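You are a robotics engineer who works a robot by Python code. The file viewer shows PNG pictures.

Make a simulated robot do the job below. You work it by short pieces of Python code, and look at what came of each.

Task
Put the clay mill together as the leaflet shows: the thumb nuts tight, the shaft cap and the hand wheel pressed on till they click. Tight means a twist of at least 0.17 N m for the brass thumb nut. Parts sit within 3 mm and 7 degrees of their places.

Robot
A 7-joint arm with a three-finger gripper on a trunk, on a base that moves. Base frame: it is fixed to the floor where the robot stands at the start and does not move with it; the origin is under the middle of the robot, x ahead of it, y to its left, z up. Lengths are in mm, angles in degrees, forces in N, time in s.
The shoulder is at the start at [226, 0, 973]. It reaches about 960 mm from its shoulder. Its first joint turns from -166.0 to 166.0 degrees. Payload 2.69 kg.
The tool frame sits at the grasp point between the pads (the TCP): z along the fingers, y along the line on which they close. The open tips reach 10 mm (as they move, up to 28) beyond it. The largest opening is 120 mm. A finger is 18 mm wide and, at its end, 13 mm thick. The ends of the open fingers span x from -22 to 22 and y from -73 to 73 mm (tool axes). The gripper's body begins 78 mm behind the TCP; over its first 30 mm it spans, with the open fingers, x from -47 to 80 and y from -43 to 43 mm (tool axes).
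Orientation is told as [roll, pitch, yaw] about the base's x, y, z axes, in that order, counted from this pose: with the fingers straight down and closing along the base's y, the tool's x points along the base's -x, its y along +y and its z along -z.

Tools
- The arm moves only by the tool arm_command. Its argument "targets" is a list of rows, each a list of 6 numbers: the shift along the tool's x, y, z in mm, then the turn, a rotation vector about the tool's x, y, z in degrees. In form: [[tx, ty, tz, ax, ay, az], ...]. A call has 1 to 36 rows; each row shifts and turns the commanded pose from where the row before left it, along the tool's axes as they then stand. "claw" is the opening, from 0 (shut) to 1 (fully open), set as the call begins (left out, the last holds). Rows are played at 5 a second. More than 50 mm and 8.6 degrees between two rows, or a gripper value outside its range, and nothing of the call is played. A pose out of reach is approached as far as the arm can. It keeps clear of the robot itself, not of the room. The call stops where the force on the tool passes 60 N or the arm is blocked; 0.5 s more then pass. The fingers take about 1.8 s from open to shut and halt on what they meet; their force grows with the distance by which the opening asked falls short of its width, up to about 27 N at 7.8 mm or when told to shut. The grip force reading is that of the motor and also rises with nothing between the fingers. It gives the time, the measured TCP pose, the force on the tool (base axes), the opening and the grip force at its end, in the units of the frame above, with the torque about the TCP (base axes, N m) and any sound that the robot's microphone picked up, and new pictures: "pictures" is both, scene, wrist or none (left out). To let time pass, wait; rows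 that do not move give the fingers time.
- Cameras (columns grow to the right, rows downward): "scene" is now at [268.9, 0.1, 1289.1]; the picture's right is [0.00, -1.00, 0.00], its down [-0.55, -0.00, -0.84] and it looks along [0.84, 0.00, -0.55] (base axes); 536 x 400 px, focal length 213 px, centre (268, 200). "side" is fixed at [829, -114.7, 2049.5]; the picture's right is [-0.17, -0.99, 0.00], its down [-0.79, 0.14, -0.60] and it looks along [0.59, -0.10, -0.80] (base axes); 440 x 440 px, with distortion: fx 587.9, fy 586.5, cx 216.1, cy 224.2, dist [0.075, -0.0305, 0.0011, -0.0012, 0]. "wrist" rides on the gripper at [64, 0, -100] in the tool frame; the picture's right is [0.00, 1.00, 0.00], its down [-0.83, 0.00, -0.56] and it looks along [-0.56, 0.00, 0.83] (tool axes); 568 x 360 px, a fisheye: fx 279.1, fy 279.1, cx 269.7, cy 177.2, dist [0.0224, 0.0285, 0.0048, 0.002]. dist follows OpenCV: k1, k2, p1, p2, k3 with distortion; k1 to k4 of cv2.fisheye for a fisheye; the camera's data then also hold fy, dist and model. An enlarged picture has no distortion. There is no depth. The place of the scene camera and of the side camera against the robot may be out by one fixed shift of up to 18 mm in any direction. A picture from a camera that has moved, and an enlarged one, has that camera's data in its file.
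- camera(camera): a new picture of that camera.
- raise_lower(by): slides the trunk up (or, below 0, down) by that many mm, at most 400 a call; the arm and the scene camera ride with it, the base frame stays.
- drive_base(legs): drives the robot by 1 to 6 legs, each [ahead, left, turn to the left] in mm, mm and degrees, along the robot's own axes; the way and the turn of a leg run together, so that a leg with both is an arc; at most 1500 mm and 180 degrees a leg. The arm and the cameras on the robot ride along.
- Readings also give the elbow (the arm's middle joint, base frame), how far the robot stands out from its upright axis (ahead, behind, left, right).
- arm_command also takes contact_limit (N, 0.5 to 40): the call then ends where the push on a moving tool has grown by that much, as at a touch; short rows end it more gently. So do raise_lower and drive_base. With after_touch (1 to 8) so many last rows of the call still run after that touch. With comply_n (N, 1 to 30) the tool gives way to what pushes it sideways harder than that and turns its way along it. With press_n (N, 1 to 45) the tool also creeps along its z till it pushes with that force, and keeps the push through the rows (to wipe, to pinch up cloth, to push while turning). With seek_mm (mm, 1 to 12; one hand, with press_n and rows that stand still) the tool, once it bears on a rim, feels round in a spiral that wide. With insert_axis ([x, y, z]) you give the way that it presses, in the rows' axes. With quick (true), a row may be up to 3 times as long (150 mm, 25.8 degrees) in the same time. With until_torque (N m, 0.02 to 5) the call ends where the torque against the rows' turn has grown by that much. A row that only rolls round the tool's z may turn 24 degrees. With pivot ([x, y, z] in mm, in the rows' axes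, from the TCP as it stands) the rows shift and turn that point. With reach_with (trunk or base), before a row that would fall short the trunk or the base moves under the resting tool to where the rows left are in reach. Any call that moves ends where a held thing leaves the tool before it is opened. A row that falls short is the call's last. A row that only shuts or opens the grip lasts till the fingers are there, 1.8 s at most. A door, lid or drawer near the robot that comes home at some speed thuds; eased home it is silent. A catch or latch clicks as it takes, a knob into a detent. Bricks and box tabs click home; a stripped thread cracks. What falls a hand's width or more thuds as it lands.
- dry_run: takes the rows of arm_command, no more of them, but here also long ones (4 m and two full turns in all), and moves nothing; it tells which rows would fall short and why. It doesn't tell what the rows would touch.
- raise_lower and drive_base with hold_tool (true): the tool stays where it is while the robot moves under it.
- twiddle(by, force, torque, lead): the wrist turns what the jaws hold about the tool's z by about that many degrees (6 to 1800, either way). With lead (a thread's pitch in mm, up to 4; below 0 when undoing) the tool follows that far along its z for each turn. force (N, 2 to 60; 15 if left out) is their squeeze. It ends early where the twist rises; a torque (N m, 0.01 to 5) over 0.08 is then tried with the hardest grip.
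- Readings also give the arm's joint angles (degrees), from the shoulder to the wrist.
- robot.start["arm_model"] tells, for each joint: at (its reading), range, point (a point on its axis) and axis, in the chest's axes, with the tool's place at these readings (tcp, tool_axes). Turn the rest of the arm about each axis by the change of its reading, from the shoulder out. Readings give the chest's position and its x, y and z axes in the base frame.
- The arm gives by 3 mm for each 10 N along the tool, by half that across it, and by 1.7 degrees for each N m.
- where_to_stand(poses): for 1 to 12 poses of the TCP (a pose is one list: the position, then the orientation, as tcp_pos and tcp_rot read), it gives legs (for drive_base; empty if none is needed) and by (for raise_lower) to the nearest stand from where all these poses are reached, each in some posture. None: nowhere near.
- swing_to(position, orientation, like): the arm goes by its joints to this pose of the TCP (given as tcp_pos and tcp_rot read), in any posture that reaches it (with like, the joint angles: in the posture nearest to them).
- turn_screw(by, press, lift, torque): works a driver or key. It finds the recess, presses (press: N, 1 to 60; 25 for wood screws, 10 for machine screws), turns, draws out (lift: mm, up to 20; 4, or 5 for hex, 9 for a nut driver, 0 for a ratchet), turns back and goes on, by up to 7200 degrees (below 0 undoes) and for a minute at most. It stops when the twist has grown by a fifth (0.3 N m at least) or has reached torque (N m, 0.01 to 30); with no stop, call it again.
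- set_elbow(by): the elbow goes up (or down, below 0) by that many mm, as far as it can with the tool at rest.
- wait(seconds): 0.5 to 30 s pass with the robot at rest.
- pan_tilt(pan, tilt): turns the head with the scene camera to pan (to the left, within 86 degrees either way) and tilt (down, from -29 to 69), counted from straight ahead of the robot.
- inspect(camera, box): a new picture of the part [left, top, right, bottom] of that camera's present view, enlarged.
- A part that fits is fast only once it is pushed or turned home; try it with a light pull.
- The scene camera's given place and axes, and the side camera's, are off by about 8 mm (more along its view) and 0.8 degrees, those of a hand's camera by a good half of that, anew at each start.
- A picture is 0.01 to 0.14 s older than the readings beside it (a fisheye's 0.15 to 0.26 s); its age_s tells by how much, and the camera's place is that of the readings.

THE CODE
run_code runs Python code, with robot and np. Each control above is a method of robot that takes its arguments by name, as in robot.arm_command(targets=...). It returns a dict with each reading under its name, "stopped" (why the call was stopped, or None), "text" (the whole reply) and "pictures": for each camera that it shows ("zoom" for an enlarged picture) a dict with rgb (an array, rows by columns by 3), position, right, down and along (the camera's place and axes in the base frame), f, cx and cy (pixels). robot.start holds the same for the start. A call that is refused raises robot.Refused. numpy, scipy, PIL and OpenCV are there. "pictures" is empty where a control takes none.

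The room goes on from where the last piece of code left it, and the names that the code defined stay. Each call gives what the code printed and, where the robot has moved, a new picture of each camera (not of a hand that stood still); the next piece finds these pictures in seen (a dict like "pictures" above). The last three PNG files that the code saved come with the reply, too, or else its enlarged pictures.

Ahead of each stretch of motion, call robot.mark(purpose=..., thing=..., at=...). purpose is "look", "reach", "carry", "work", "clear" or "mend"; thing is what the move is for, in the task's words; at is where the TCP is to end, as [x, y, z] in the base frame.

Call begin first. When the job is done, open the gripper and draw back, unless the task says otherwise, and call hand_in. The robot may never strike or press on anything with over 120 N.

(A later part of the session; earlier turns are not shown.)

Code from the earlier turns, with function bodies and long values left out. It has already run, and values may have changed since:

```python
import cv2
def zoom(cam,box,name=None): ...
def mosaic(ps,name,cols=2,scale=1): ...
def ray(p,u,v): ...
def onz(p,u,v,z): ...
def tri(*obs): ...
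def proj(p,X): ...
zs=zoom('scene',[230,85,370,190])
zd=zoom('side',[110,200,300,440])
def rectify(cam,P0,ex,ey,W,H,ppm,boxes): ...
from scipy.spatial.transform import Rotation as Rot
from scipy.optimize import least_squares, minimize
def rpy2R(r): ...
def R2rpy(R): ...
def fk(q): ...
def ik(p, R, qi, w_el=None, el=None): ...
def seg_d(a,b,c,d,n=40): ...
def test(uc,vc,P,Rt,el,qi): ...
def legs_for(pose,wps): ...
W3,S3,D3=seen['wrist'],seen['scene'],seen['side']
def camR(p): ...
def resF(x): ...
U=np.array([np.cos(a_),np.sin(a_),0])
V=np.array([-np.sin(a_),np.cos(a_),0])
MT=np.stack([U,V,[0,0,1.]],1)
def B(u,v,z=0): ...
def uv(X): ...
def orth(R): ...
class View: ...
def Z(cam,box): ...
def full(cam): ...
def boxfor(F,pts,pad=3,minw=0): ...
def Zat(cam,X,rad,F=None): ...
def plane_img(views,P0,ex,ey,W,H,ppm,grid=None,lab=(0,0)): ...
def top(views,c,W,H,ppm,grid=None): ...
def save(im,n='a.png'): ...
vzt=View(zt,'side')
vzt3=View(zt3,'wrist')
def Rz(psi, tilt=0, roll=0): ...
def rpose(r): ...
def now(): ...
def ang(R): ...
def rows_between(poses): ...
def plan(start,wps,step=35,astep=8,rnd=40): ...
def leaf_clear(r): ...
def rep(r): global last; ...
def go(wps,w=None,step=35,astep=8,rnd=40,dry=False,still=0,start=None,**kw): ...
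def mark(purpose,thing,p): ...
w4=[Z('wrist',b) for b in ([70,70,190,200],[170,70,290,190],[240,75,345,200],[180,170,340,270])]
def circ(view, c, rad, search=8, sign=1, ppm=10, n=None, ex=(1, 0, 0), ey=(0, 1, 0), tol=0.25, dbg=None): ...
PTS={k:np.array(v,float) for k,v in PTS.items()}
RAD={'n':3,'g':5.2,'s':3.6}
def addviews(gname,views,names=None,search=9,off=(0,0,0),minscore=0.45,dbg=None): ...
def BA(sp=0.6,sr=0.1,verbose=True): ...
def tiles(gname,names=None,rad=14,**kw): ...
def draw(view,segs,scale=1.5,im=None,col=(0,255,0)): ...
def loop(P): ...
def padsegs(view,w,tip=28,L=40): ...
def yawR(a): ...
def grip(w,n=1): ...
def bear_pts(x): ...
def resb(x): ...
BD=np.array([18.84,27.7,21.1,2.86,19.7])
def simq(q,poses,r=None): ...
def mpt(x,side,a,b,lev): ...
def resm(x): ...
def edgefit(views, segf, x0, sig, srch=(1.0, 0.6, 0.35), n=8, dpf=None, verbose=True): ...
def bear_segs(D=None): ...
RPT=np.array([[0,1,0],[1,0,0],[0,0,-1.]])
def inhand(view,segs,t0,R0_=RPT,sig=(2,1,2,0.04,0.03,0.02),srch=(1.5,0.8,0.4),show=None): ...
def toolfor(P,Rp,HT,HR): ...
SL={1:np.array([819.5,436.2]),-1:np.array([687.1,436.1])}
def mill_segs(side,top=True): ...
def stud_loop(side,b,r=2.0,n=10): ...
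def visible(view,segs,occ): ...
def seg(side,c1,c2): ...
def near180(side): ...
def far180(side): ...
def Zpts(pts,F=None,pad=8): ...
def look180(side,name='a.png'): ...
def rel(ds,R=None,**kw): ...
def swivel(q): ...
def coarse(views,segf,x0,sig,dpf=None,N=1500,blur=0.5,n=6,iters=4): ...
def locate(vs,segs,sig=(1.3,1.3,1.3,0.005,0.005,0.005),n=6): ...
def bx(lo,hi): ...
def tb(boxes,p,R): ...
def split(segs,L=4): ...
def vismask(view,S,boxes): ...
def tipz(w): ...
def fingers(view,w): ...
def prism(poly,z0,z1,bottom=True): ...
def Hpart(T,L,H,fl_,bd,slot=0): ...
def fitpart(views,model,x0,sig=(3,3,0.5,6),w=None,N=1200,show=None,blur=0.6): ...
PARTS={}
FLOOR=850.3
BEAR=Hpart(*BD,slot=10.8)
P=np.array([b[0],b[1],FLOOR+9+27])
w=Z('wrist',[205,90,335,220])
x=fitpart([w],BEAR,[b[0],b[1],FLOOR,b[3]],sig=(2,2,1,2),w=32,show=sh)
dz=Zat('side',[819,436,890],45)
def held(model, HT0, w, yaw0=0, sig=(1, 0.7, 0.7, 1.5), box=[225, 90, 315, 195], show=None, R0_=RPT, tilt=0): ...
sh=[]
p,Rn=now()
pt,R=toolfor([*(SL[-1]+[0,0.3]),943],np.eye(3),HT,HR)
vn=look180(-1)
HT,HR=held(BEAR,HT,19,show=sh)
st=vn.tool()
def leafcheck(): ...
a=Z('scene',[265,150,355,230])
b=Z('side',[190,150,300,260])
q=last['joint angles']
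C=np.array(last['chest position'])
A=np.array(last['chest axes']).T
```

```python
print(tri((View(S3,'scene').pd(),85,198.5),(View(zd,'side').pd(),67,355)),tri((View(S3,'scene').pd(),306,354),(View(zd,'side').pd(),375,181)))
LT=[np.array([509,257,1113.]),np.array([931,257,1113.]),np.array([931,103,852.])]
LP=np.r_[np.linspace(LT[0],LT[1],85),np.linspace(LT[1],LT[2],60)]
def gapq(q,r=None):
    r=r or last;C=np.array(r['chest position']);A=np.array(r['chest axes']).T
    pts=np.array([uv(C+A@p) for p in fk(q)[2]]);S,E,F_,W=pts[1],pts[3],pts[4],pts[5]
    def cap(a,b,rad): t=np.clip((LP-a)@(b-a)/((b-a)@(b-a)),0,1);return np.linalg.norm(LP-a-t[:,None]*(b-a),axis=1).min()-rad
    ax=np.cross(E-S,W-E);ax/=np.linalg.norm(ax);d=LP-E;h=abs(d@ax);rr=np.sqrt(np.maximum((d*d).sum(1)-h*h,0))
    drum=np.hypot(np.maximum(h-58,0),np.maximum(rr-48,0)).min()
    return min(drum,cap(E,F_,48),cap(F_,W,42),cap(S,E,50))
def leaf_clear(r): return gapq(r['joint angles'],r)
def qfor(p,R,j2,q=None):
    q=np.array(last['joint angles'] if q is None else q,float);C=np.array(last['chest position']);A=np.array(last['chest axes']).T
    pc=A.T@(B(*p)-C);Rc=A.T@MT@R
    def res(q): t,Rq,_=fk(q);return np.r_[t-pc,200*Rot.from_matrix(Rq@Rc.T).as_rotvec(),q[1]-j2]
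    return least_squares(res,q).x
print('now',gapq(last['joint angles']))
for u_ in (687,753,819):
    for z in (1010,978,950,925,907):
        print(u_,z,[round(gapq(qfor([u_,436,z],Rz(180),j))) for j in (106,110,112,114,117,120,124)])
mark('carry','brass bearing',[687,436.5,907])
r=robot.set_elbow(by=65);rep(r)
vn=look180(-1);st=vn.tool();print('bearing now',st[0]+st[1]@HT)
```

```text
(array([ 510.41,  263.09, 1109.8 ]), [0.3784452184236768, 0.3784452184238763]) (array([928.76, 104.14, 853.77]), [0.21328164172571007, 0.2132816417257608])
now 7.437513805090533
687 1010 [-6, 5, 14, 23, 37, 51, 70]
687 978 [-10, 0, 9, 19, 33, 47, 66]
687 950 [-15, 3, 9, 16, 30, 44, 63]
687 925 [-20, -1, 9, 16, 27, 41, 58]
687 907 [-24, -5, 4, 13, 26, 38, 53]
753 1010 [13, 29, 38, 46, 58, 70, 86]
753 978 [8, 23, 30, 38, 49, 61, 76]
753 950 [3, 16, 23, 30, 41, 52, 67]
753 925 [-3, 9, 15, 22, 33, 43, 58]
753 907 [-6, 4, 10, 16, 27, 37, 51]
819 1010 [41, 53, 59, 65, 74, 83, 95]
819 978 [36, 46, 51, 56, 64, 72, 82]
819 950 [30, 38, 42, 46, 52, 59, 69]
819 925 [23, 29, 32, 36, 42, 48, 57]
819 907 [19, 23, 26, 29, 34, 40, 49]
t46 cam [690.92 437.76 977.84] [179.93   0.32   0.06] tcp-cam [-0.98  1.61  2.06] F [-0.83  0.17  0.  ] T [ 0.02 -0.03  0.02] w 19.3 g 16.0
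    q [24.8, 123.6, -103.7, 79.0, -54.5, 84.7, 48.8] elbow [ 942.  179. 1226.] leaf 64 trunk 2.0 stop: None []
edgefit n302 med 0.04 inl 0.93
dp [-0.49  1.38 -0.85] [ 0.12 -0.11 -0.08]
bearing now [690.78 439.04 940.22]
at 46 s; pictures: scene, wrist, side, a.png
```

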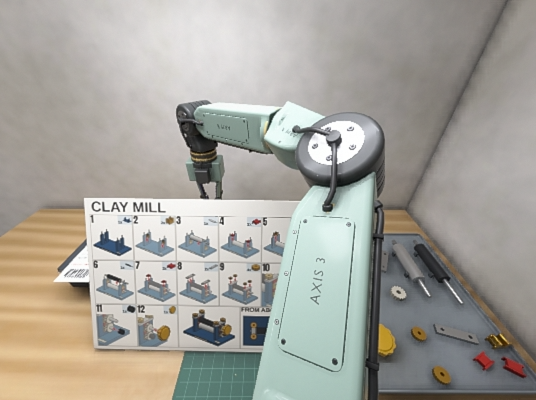

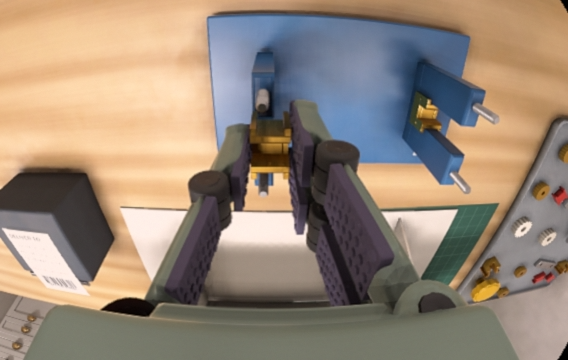

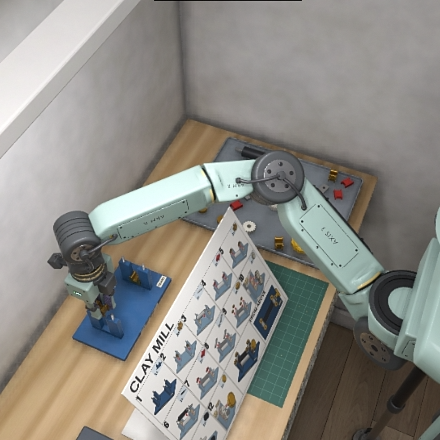

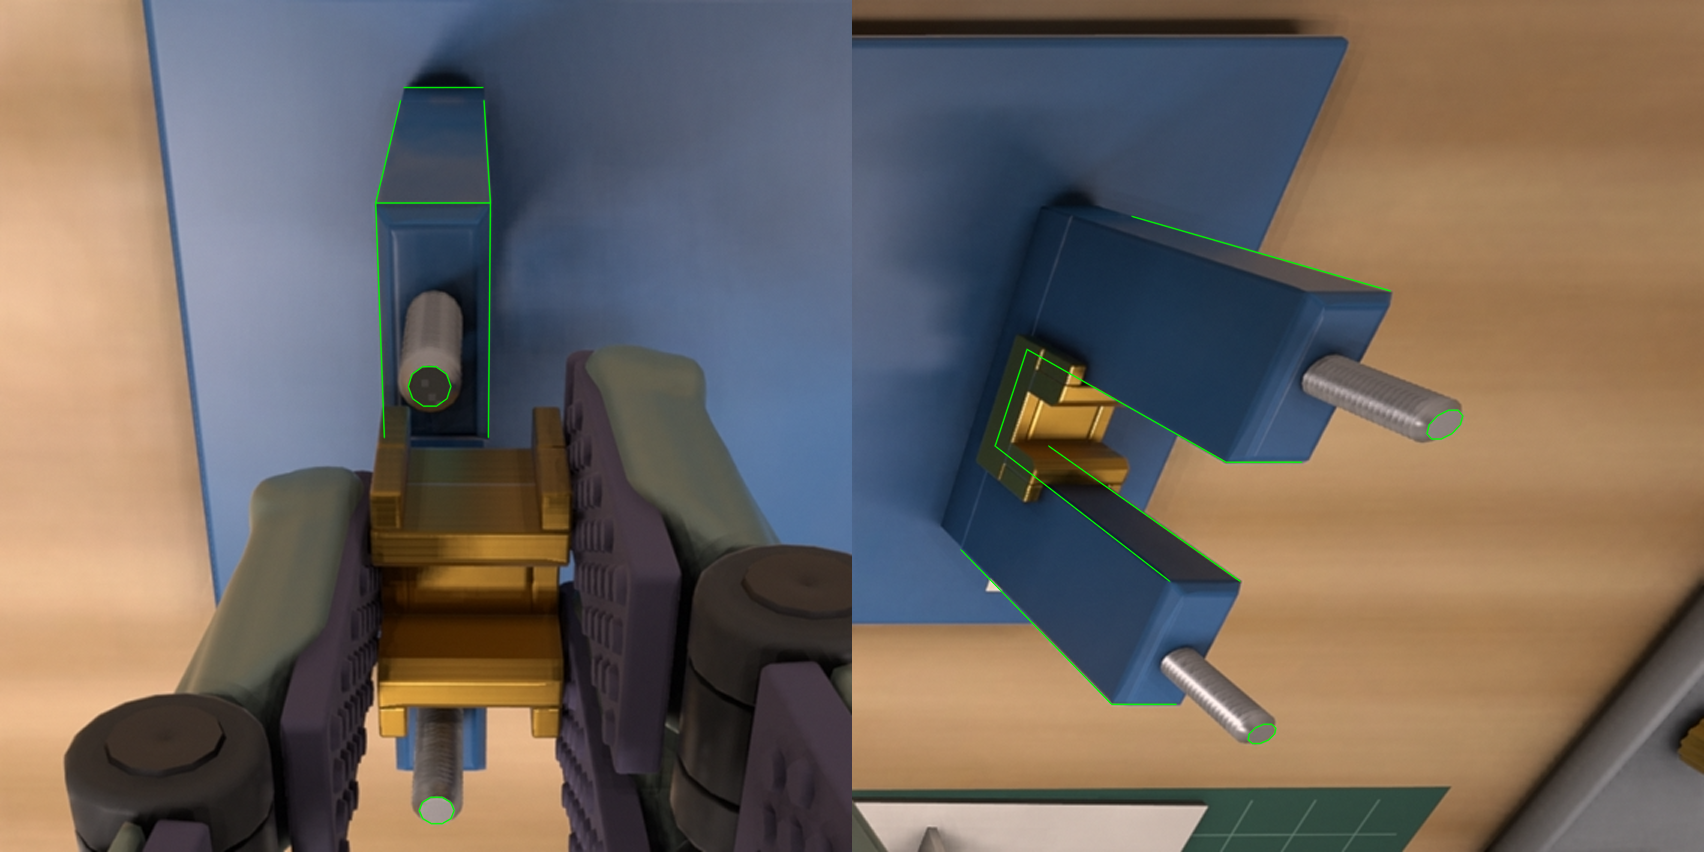

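```python
HT=np.array([-0.3,0.27,36.3])
def toslot(side,zs,st,dv=0.3,cl=6):
    ps=[st]
    for z in zs: ps.append(toolfor([*(SL[side]+[0,dv]),z],np.eye(3),HT,HR))
    r=robot.arm_command(targets=rows_between(ps),contact_limit=cl);rep(r);return r
r=toslot(-1,[939,905],st)
vn=look180(-1);st=vn.tool();print('bearing now',st[0]+st[1]@HT)
base=dict(last)
for du,dv in [(0,0),(50,0),(100,0),(150,0),(200,0),(0,20),(50,20),(100,20),(150,20),(100,-30),(-100,20),(-200,20)]:
    rr=dict(base);rr['chest position']=np.array(base['chest position'])+du*U+dv*V;last=rr
    print(du,dv,[[round(gapq(qfor([687,436,z],Rz(180),j))) for j in (108,111,114)] for z in (1005,970,930)])
last=base
```

```text
t48 cam [686.66 435.9  944.5 ] [179.99  -0.27   0.1 ] tcp-cam [0.04 0.59 1.3 ] F [ 0.19 -0.83 -1.2 ] T [-0.03  0.01  0.02] w 19.3 g 15.8
    q [25.7, 116.8, -99.3, 81.5, -61.9, 85.7, 52.9] elbow [ 954.  194. 1192.] leaf 27 trunk 2.0 stop: None ["joints allow a turn about the tool's z of: [120.0, -230.0]"]
edgefit n307 med 0.05 inl 0.84
dp [-0.38  0.54  0.66] [ 0.22 -0.09 -0.03]
bearing now [686.67 436.5  908.62]
0 0 [[0, 8, 22], [-2, 4, 17], [-10, 5, 16]]
50 0 [[0, 4, 17], [-3, 3, 13], [-9, 4, 15]]
100 0 [[0, 1, 13], [-2, 5, 11], [-7, 4, 16]]
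150 0 [[0, 0, 12], [-3, 6, 11], [-7, 4, 15]]
200 0 [[-2, 0, 12], [-6, 2, 8], [-11, 0, 12]]
0 20 [[0, 3, 17], [-1, 4, 14], [-7, 6, 16]]
50 20 [[0, 0, 13], [3, 11, 15], [-1, 9, 20]]
100 20 [[1, 5, 12], [7, 15, 19], [4, 12, 22]]
150 20 [[1, 5, 12], [8, 17, 21], [6, 13, 22]]
100 -30 [[0, 9, 23], [-3, 5, 17], [-11, 2, 16]]
-100 20 [[2, 18, 34], [4, 17, 31], [-5, 8, 21]]
-200 20 [[23, 37, 50], [13, 26, 38], [-1, 12, 24]]
at 48 s; pictures: scene, wrist, side, a.png
```

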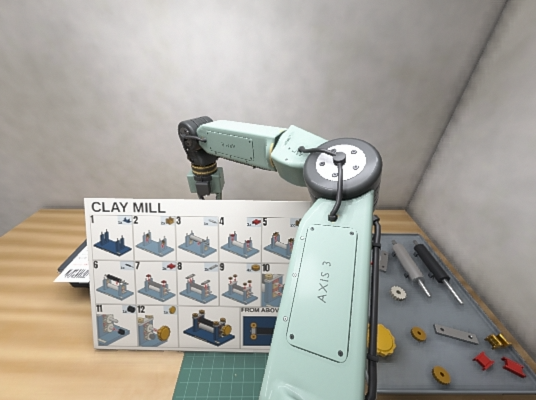

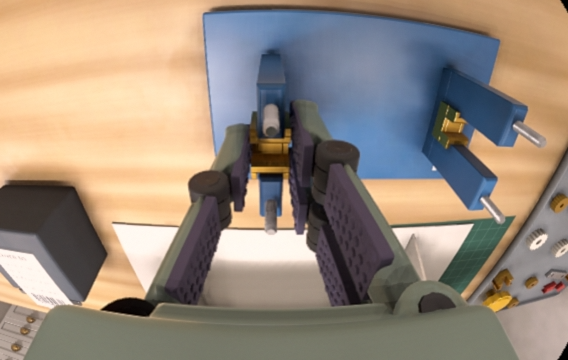

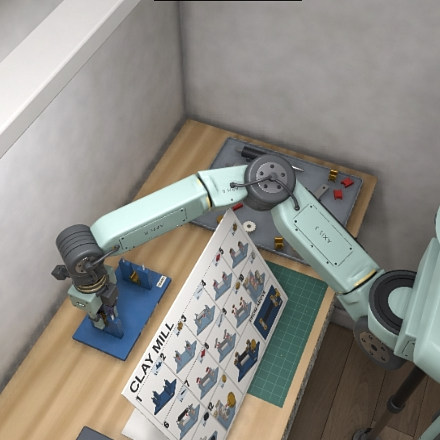

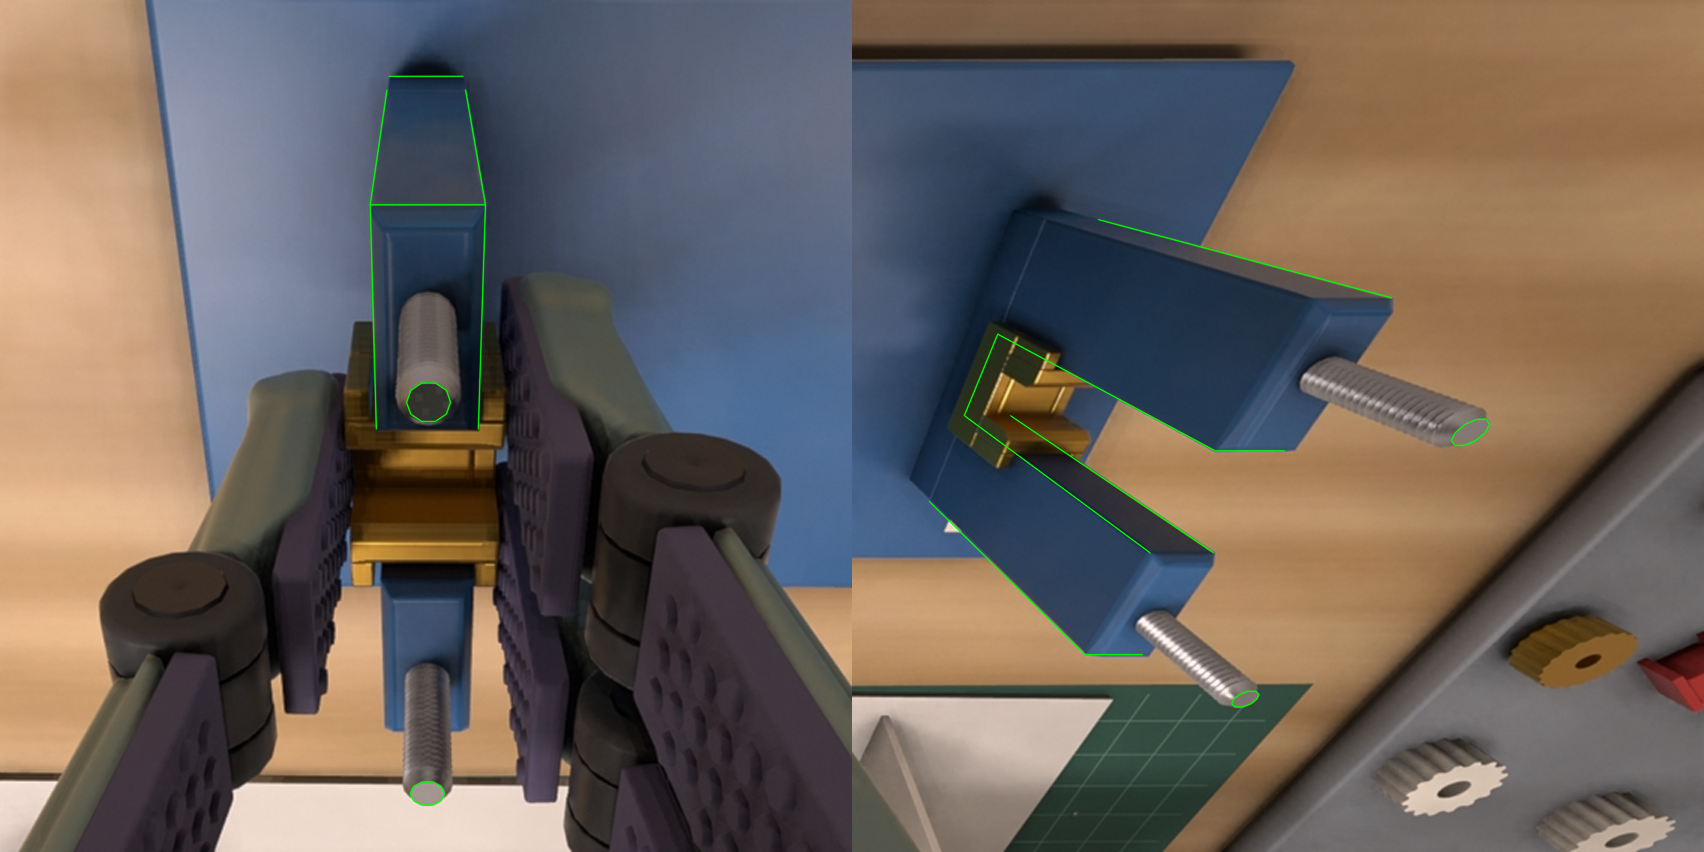

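```python
r=robot.set_elbow(by=38);rep(r)
r=rel([[0.3,0,-40]],R=st[1],contact_limit=6)
vn=look180(-1);st=vn.tool();print('bearing now',st[0]+st[1]@HT)
```

```text
t48 cam [686.85 435.81 944.25] [179.98  -0.22   0.06] tcp-cam [-0.01  0.65  1.35] F [-0.28  0.78 -1.2 ] T [0.01 0.01 0.  ] w 19.3 g 15.8
    q [24.0, 122.8, -107.4, 81.5, -54.3, 80.3, 49.6] elbow [ 936.  184. 1222.] leaf 57 trunk 2.0 stop: None []
t51 cam [688.36 436.08 907.44] [179.94  -0.31   0.09] tcp-cam [-1.82  1.74  1.36] F [ 0.11 -0.53  1.1 ] T [ 0.02 -0.02  0.01] w 19.3 g 16.2
    q [25.4, 116.2, -103.5, 83.7, -61.9, 80.8, 53.1] elbow [ 953.  197. 1185.] leaf 22 trunk 2.0 stop: stopped in row 1: the force on the tool changed by as much as was asked; the commanded pose now lies on the row's line, as far along as the tool got ["joints allow a turn about the tool's z of: [120.0, -230.0]", "stopped in row 1: the force on the tool changed by as much as was asked; the commanded pose now lies on the row's line, as far along as the tool got"]
edgefit n250 med 0.06 inl 0.88
dp [-1.21  0.79 -0.35] [ 0.11  0.02 -0.07]
bearing now [687.23 436.65 870.67]
at 51 s; pictures: scene, wrist, side, a.png
```

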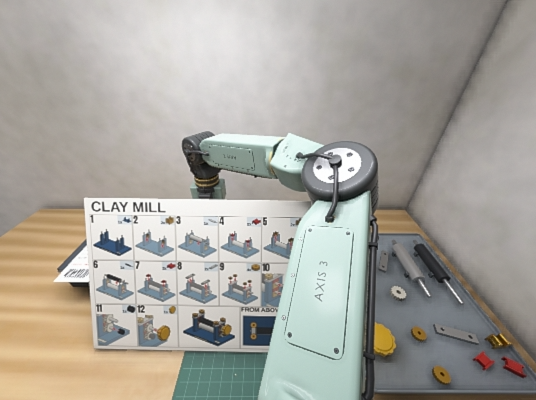

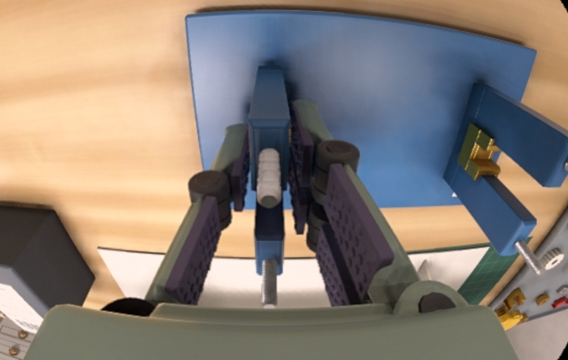

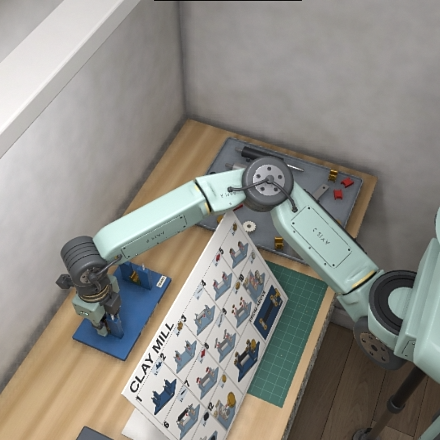

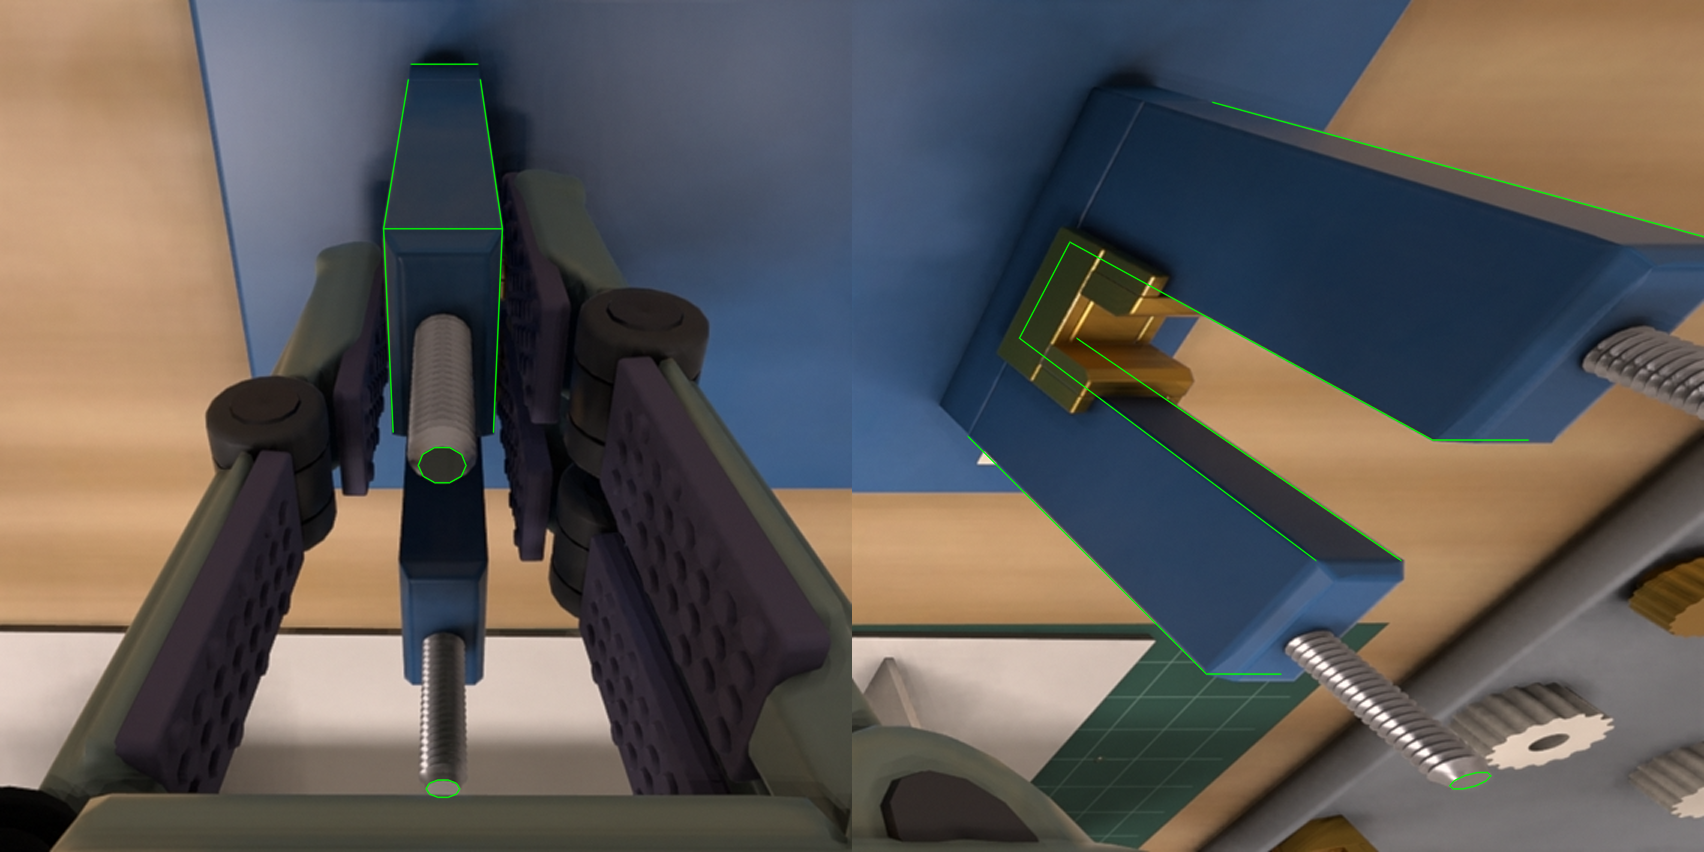

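```python
def cyl_segs(view,c,ax,r,a0,a1,ends=(0,1),nsil=6):
    # silhouette and visible end arcs of a cylinder about c+ax*a
    o=view.pose()[0];ax=np.array(ax,float);d=o-c;al=d@ax;d=d-ax*al;D=np.linalg.norm(d);e1=d/D;e2=np.cross(ax,e1);t=np.arccos(min(r/D,1))
    pt=lambda a,f:c+ax*a+r*(np.cos(f)*e1+np.sin(f)*e2);S=[]
    for s in (1,-1):
        A=np.linspace(a0,a1,nsil+1);S+=[(pt(A[i],s*t),pt(A[i+1],s*t)) for i in range(nsil)]
    for k in ends:
        a=(a0,a1)[k];f=np.linspace(-t,t,11);S+=[(pt(a,f[i]),pt(a,f[i+1])) for i in range(10)]
    return S
def roller_segs(x,v,shaft=True):
    # x: centre, yaw, pitch, radius, half length, shaft radius, short end, long end
    ax=yawR(x[3])@np.array([np.cos(np.radians(x[4])),0,np.sin(np.radians(x[4]))]);c=np.array(x[:3])
    S=cyl_segs(v,c,ax,x[5],-x[6],x[6],nsil=10)
    if shaft: S+=cyl_segs(v,c,ax,x[7],-x[8]+1,-x[6]-8,ends=(0,),nsil=3)+cyl_segs(v,c,ax,x[7],x[6]+8,x[9]-1,ends=(1,),nsil=5)
    return np.array(S)
sh=[]
for nm,x0 in (('silver',[1237,318,867,-90,0,17,56,5,78,98]),('black',[1298,318,867,-90,0,17,56,5,78,114])):
    vs=[w4[3],vzt3,vzt];sg=[3,3,1,1,0.05,1,1.5,0.3,2,3]
    x=coarse(vs,roller_segs,x0,sg,N=900,n=2,blur=0.8,iters=5);x=edgefit(vs,roller_segs,x,sg,(1.5,0.8,0.5),n=2);print(nm,x);PARTS[nm]=x
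    sh+=[draw(v,roller_segs(x,v),1) for v in vs]
mosaic(sh,'a.png',3)
```

```text
edgefit n405 med 0.29 inl 0.40
silver [1235.48  317.11  865.22  -89.8    -0.07   14.34   55.42    4.93   80.97  100.43]
edgefit n403 med 0.23 inl 0.48
black [1299.8   317.25  865.25  -89.23   -0.6    14.2    55.63    4.97   80.77  119.41]
at 51 s; pictures: a.png
```

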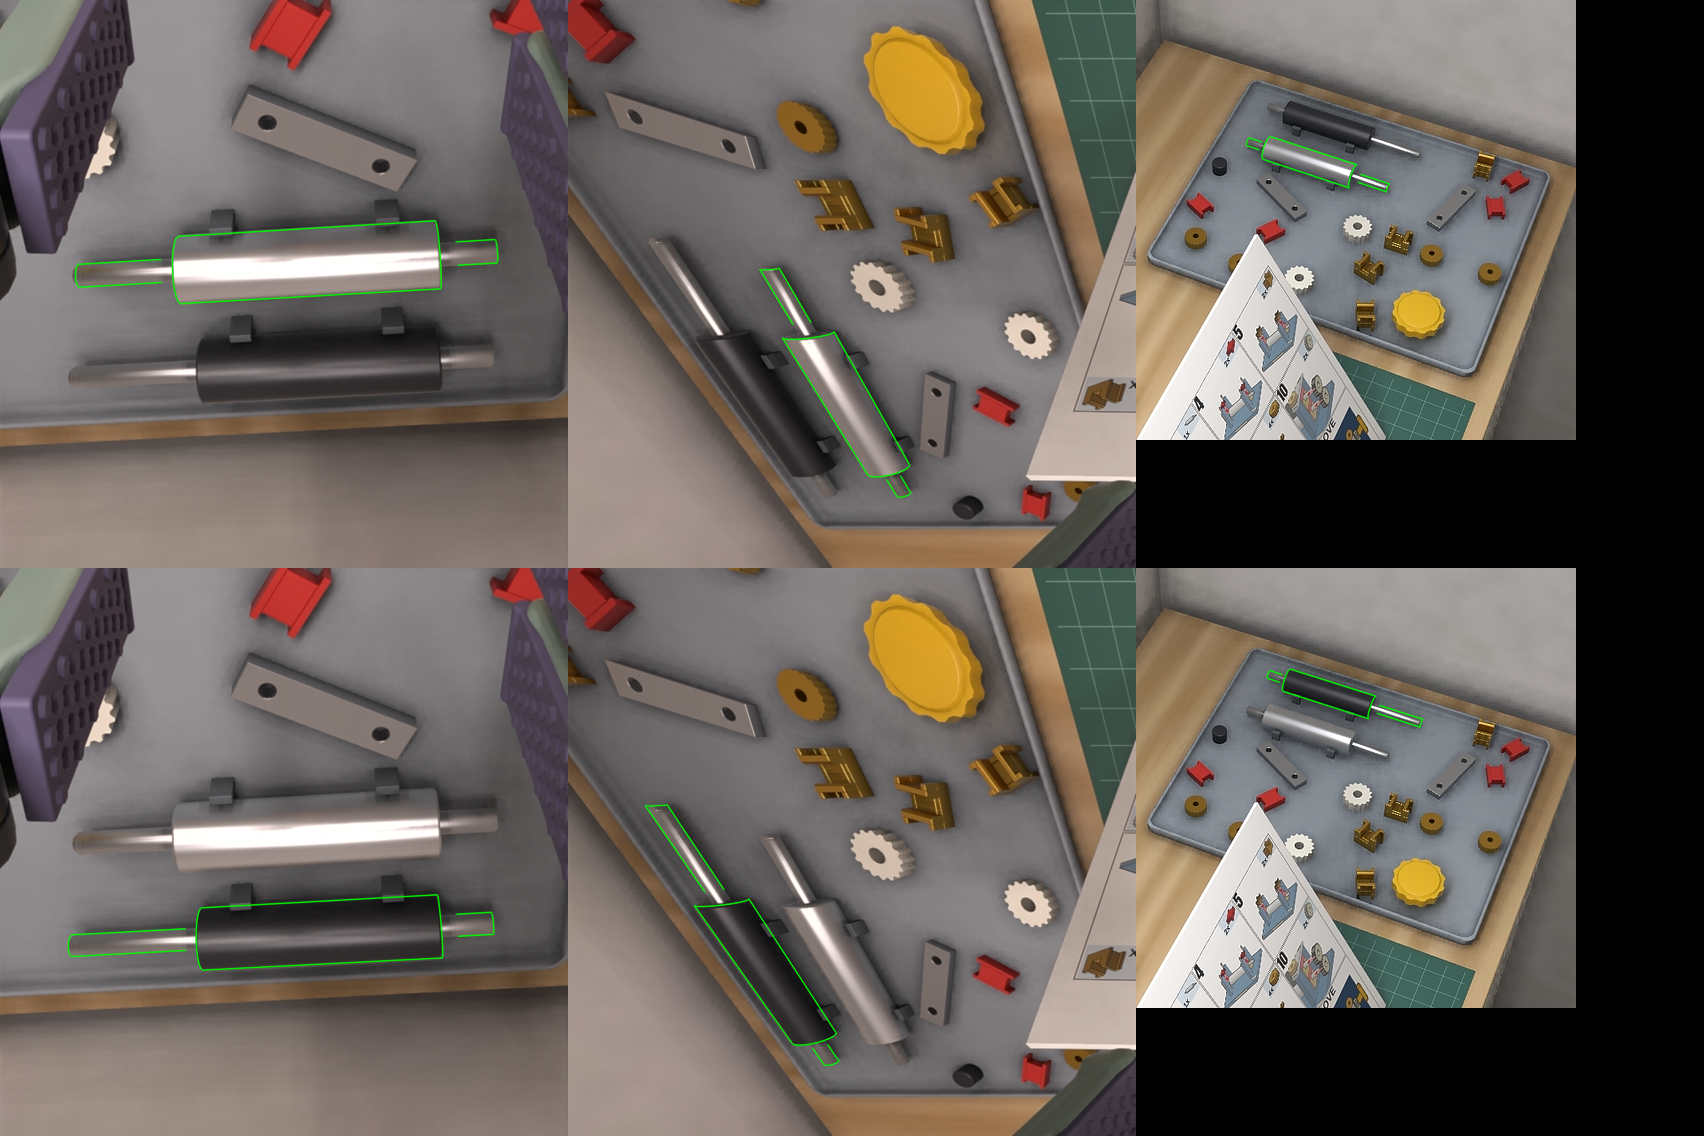

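```python
mark('clear','brass bearing',[688,436,1005])
grip(46)
b=PARTS['silver'];P=np.array([b[0],b[1],865.2+22]);R=Rz(180)
p,Rn=now()
mark('reach','silver roller',P)
go([(p+[0,0,98],Rn),([900,432,1010],Rn),(P+[0,0,75],R),(P,R)],step=38,rnd=16,still=1)
leafcheck()
def rollfit(x0,sg=(1.5,1.5,1,0.7,0.3,0.3,0.3,0.05,0.3,0.3),w=46,box=[190,0,350,290],name='a.png'):
    v=Z('wrist',box);m=vismask(v,roller_segs(x0,v),fingers(v,w));f=lambda x,v:roller_segs(x,v)[m]
    x=coarse([v],f,x0,sg,N=900,n=2,blur=0.5,iters=5);m=vismask(v,roller_segs(x,v),fingers(v,w));x=edgefit([v],f,x,sg,(1.0,0.6,0.4),n=3);print(x)
    save(draw(v,f(x,v),2),name);return x,v
x0=b.copy();x0[5]=14.8
x,v=rollfit(x0);st=v.tool();print(st[1].T@(x[:3]-st[0]))
```

```text
t52 cam [687.64 435.52 907.99] [179.88  -0.26   0.1 ] tcp-cam [-0.81  0.95  2.71] F [-0.03  0.22  0.1 ] T [ 0.01  0.01 -0.04] w 45.8 g 0.2
    q [25.4, 116.3, -103.5, 83.6, -61.8, 80.9, 53.1] elbow [ 954.  197. 1186.] leaf 22 trunk 2.0 stop: None ['mean force: [-0.09, -0.07, 0.22]', "joints allow a turn about the tool's z of: [120.0, -230.0]"]
t56 cam [1232.46  315.42  887.25] [179.93   0.13  -0.16] tcp-cam [-0.14  0.48  0.35] F [-0.11  0.17  0.2 ] T [-0.01 -0.01 -0.01] w 45.8 g 0.0
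    q [84.8, 102.3, -90.5, 84.0, -77.9, 90.5, -0.5] elbow [1195.  -43. 1112.] leaf 224 trunk 2.0 stop: None ["joints allow a turn about the tool's z of: [170.0, -170.0]"]
leaflet shift px [ 0. -0.]
edgefit n127 med 0.05 inl 0.87
[1232.63  318.12  864.06  -89.66    0.16   14.26   55.05    4.56   80.66  100.58]
[ 2.65  0.1  23.2 ]
at 56 s; pictures: scene, wrist, side, a.png
```

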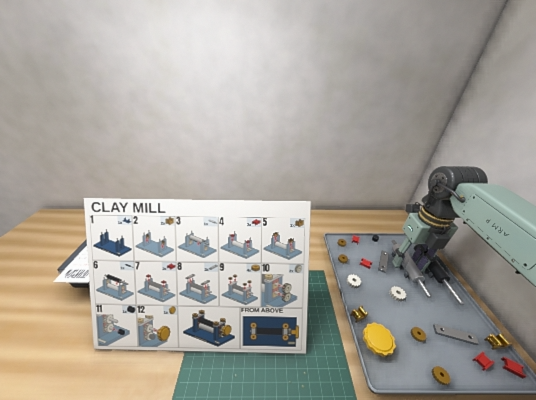

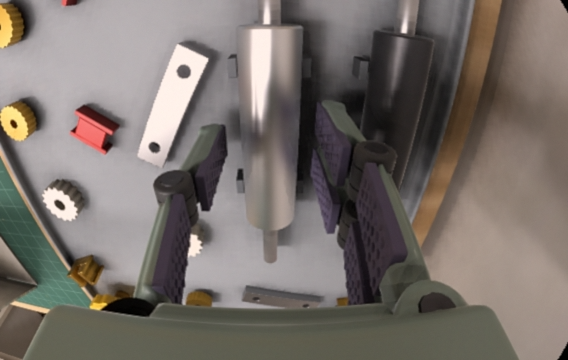

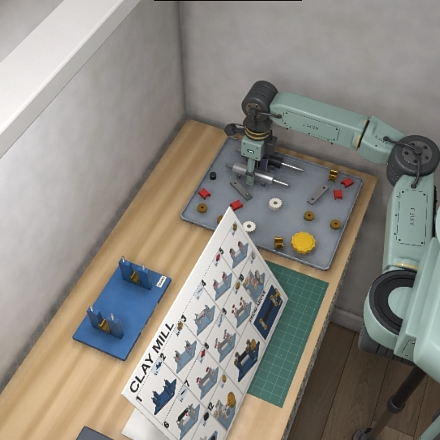

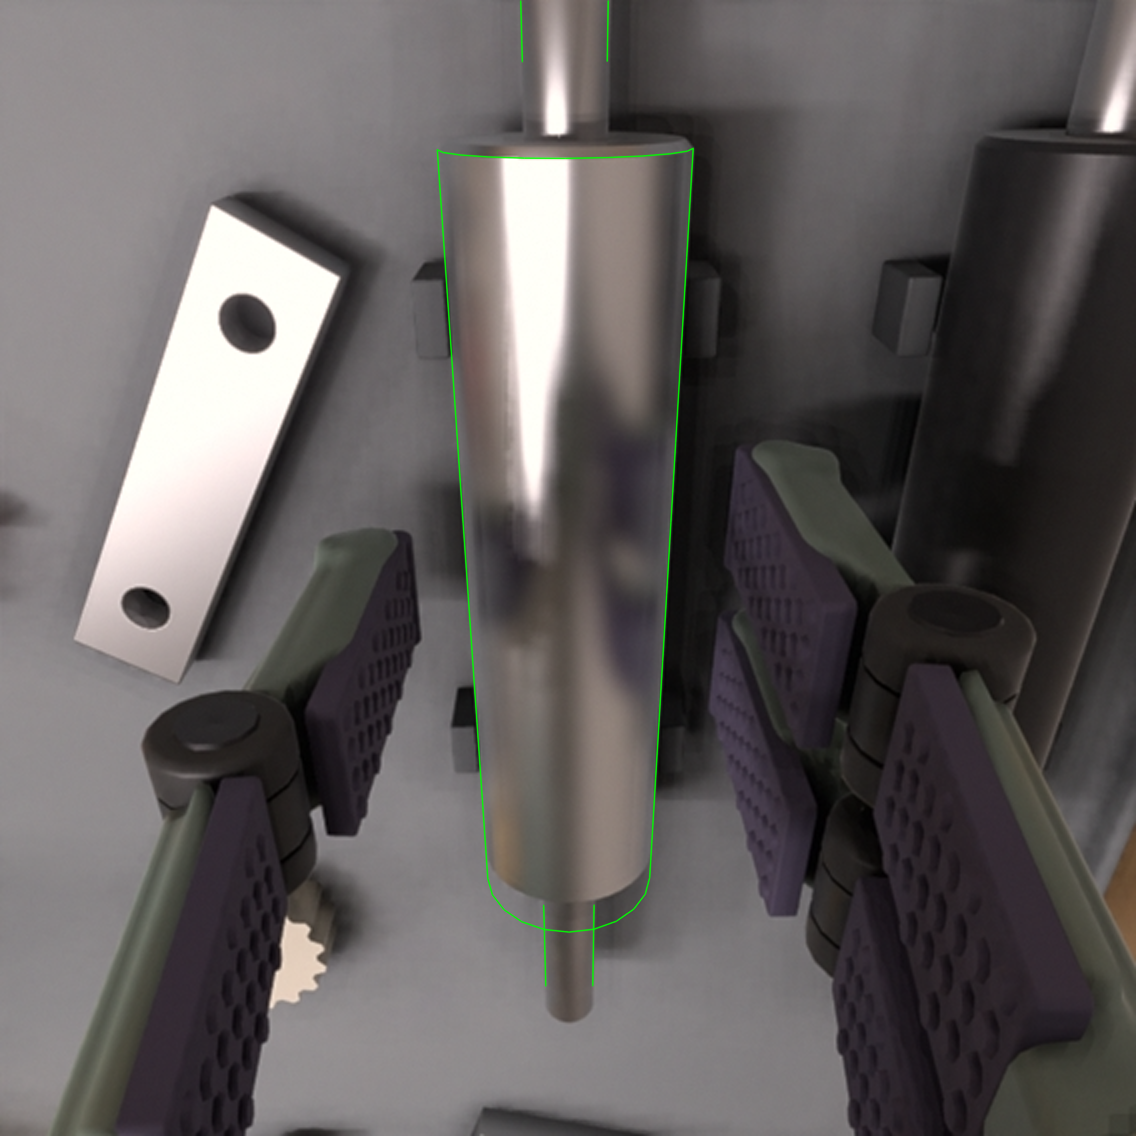

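```python
def selfloc(names,search=5,rad=12):
    F=full('wrist');ob=[]
    for k in names:
        t,R=F.pose()
        if (PTS[k]-t)@R[:,2]<30: continue
        q=F.proj(PTS[k])[0]
        if not(8<q[0]<560 and 8<q[1]<298): continue
        try: v=Z('wrist',boxfor(F,[PTS[k]+rad*np.array(d) for d in [(1,1,0),(-1,1,0),(1,-1,0),(-1,-1,0)]],0,60))
        except robot.Refused: continue
        o=circ(v,PTS[k],RAD[k[0]],search)
        if o and o[2]>0.55 and o[3]<0.1: ob.append((v,k,v.proj(o[0])[0]))
    def res(x): return np.r_[np.concatenate([(v.proj(PTS[k],dp=x)[0]-q)/(0.15*v.f/np.linalg.norm(PTS[k]-v.t0)) for v,k,q in ob]),x/np.r_[[1.3]*3,[0.004]*3]]
    s=least_squares(res,np.zeros(6),loss='soft_l1');print([k for _,k,_ in ob],'dp',s.x[:3],np.degrees(s.x[3:]),'res',abs(s.fun[:-6]).max().round(1));return s.x
dp=selfloc(['s1a','s1b','s2a','s2b','g1','n2','n1'])
v.dp=dp
def arc_pick(x): 
    return 0
x0=np.array([1234,318,865,-89.7,0,14.5,54,4.8,80.7,100.5]);sg=(1.5,2,2,0.7,0.1,0.6,2.5,0.3,0.3,3)
m=vismask(v,roller_segs(x0,v),fingers(v,46));f=lambda x,v:roller_segs(x,v)[m]
x=coarse([v],f,x0,sg,N=2500,n=2,blur=0.8,iters=7);x=edgefit([v],f,x,sg,(1.0,0.6,0.4),n=3);print(x)
save(draw(v,f(x,v),2),'a.png')
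```

```text
['s1a', 's1b'] dp [ 2.7  -0.43  7.65] [-0.16 -0.01 -0.04] res 0.5
edgefit n139 med 0.05 inl 0.95
[1235.29  318.24  865.77  -89.7    -0.07   14.93   54.95    4.78   80.65  102.82]
at 56 s; pictures: a.png
```

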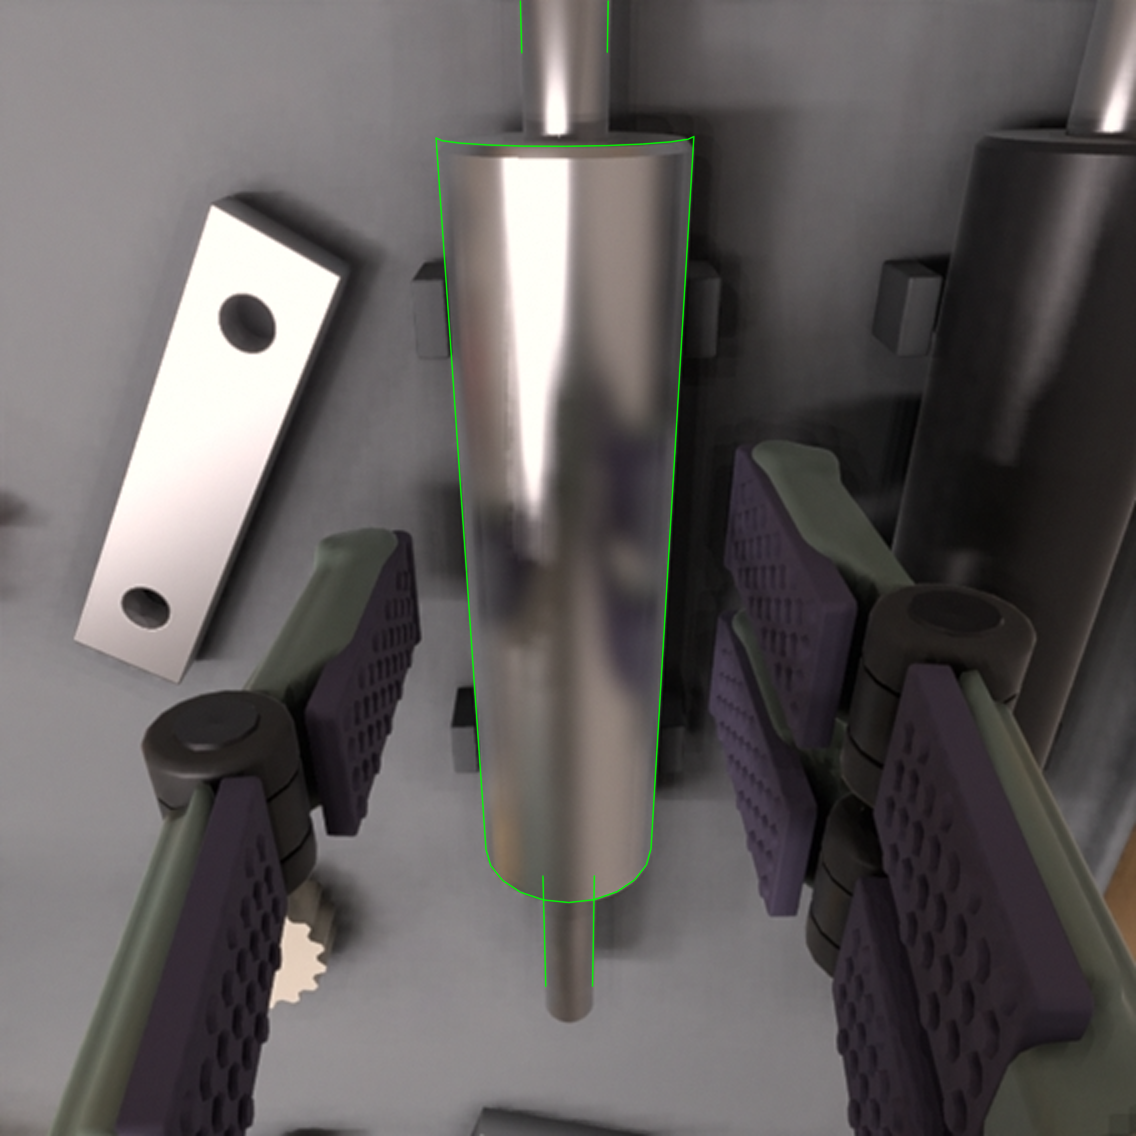

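```python
dp=selfloc(['s1a','s1b'],search=7)
r=robot.wait(seconds=0.5);rep(r)
dp=selfloc(['s1a','s1b','s2a','s2b','g1','n2','n1'],search=9)
```

```text
['s1a', 's1b'] dp [ 2.69 -0.43  7.63] [-0.16 -0.01 -0.04] res 0.5
t56 cam [1232.51  315.31  887.58] [179.98   0.2   -0.2 ] tcp-cam [-0.21  0.45  0.42] F [ 0.14 -0.03  0.2 ] T [-0.04  0.02 -0.01] w 45.8 g 0.1
    q [84.9, 102.3, -90.5, 84.1, -77.9, 90.5, -0.4] elbow [1193.  -47. 1114.] leaf 224 trunk 2.0 stop: None ['mean force: [-0.05, 0.05, 0.41]']
['s1a', 's1b', 'g1'] dp [ 1.8  -0.69 -0.75] [-0.   -0.16 -0.14] res 0.1
at 57 s; pictures: scene, wrist, side, 257_zoom.png, 258_zoom.png, 259_zoom.png
```

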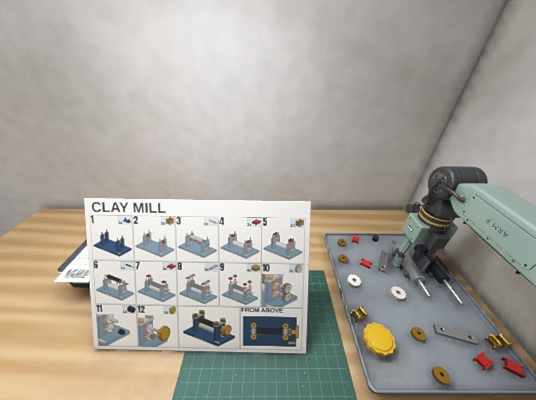

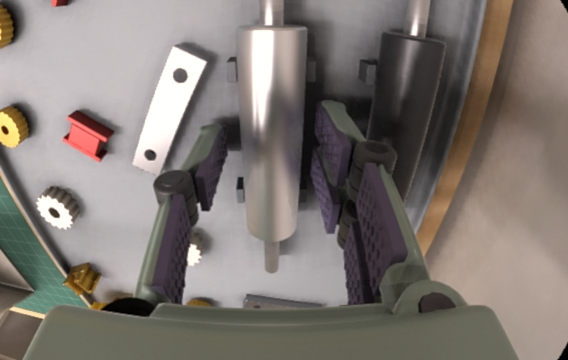

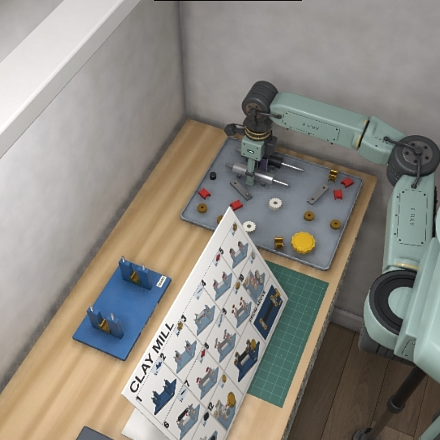

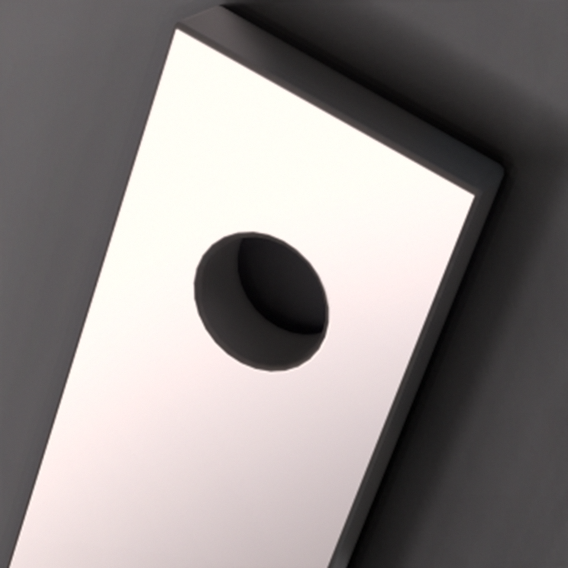

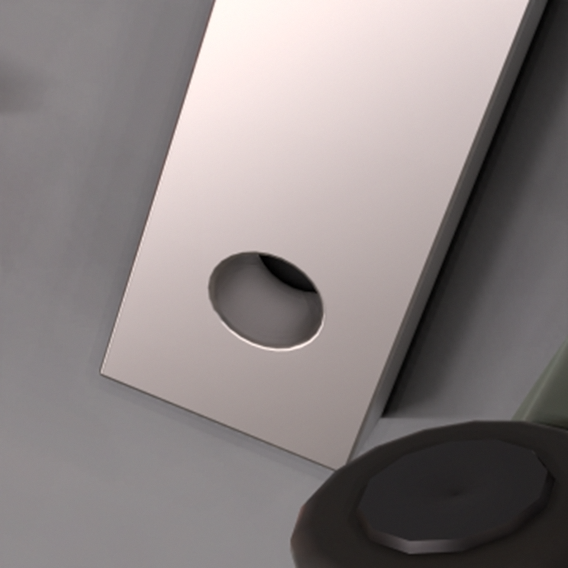

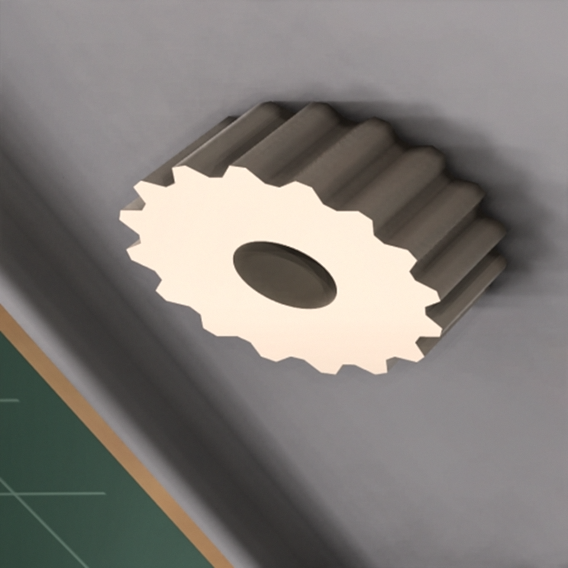

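```python
def settle():
    r=robot.wait(seconds=0.5);global last;last=r;return r
mark('reach','silver roller',P)
grip(0,2)
def roll_model(x,v,p,R):
    # x: centre in tool frame, yaw, pitch, half length, radius ; long end toward tool -x
    ax=R@(yawR(x[3])@np.array([-np.cos(np.radians(x[4])),0,np.sin(np.radians(x[4]))]));c=p+R@np.array(x[:3])
    return np.array(cyl_segs(v,c,ax,x[6],-x[5]+1,x[5]-1,nsil=12)+cyl_segs(v,c,ax,x[6]-1,-x[5],-x[5]+0.1,ends=(0,),nsil=1)[2:]+cyl_segs(v,c,ax,4.9,-75,-x[5]-3,ends=(),nsil=3))
def heldroll(x0,name='b.png',sg=(1.5,0.5,1,0.5,0.3,0.5,0.1)):
    v=Z('wrist',[190,0,350,270]);p,R=v.tool();m=vismask(v,roll_model(x0,v,p,R),fingers(v,29));f=lambda x,v:roll_model(x,v,p,R)[m]
    x=coarse([v],f,x0,sg,N=900,n=2,blur=0.4,iters=5);x=edgefit([v],f,x,sg,(0.7,0.4,0.3),n=3);print('roller in hand',x)
    save(draw(v,f(x,v),2),name);return x
xr=heldroll([3,0,21.5,0,0,55.5,15])
```

```text
t58 cam [1233.44  314.21  887.84] [179.86   0.24  -0.22] tcp-cam [-0.87  1.49 -0.24] F [ 0.58  0.03 -0.1 ] T [-0.01 -0.01  0.01] w 29.8 g 26.6
    q [84.9, 102.3, -90.4, 84.0, -77.9, 90.5, -0.4] elbow [1193.  -47. 1114.] leaf 224 trunk 2.0 stop: None ['mean force: [0.23, -0.16, 0.21]', "joints allow a turn about the tool's z of: [170.0, -170.0]"]
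edgefit n132 med 0.04 inl 0.98
roller in hand [ 3.16  0.29 20.87  0.17 -0.52 55.2  14.94]
at 58 s; pictures: scene, wrist, side, b.png
```

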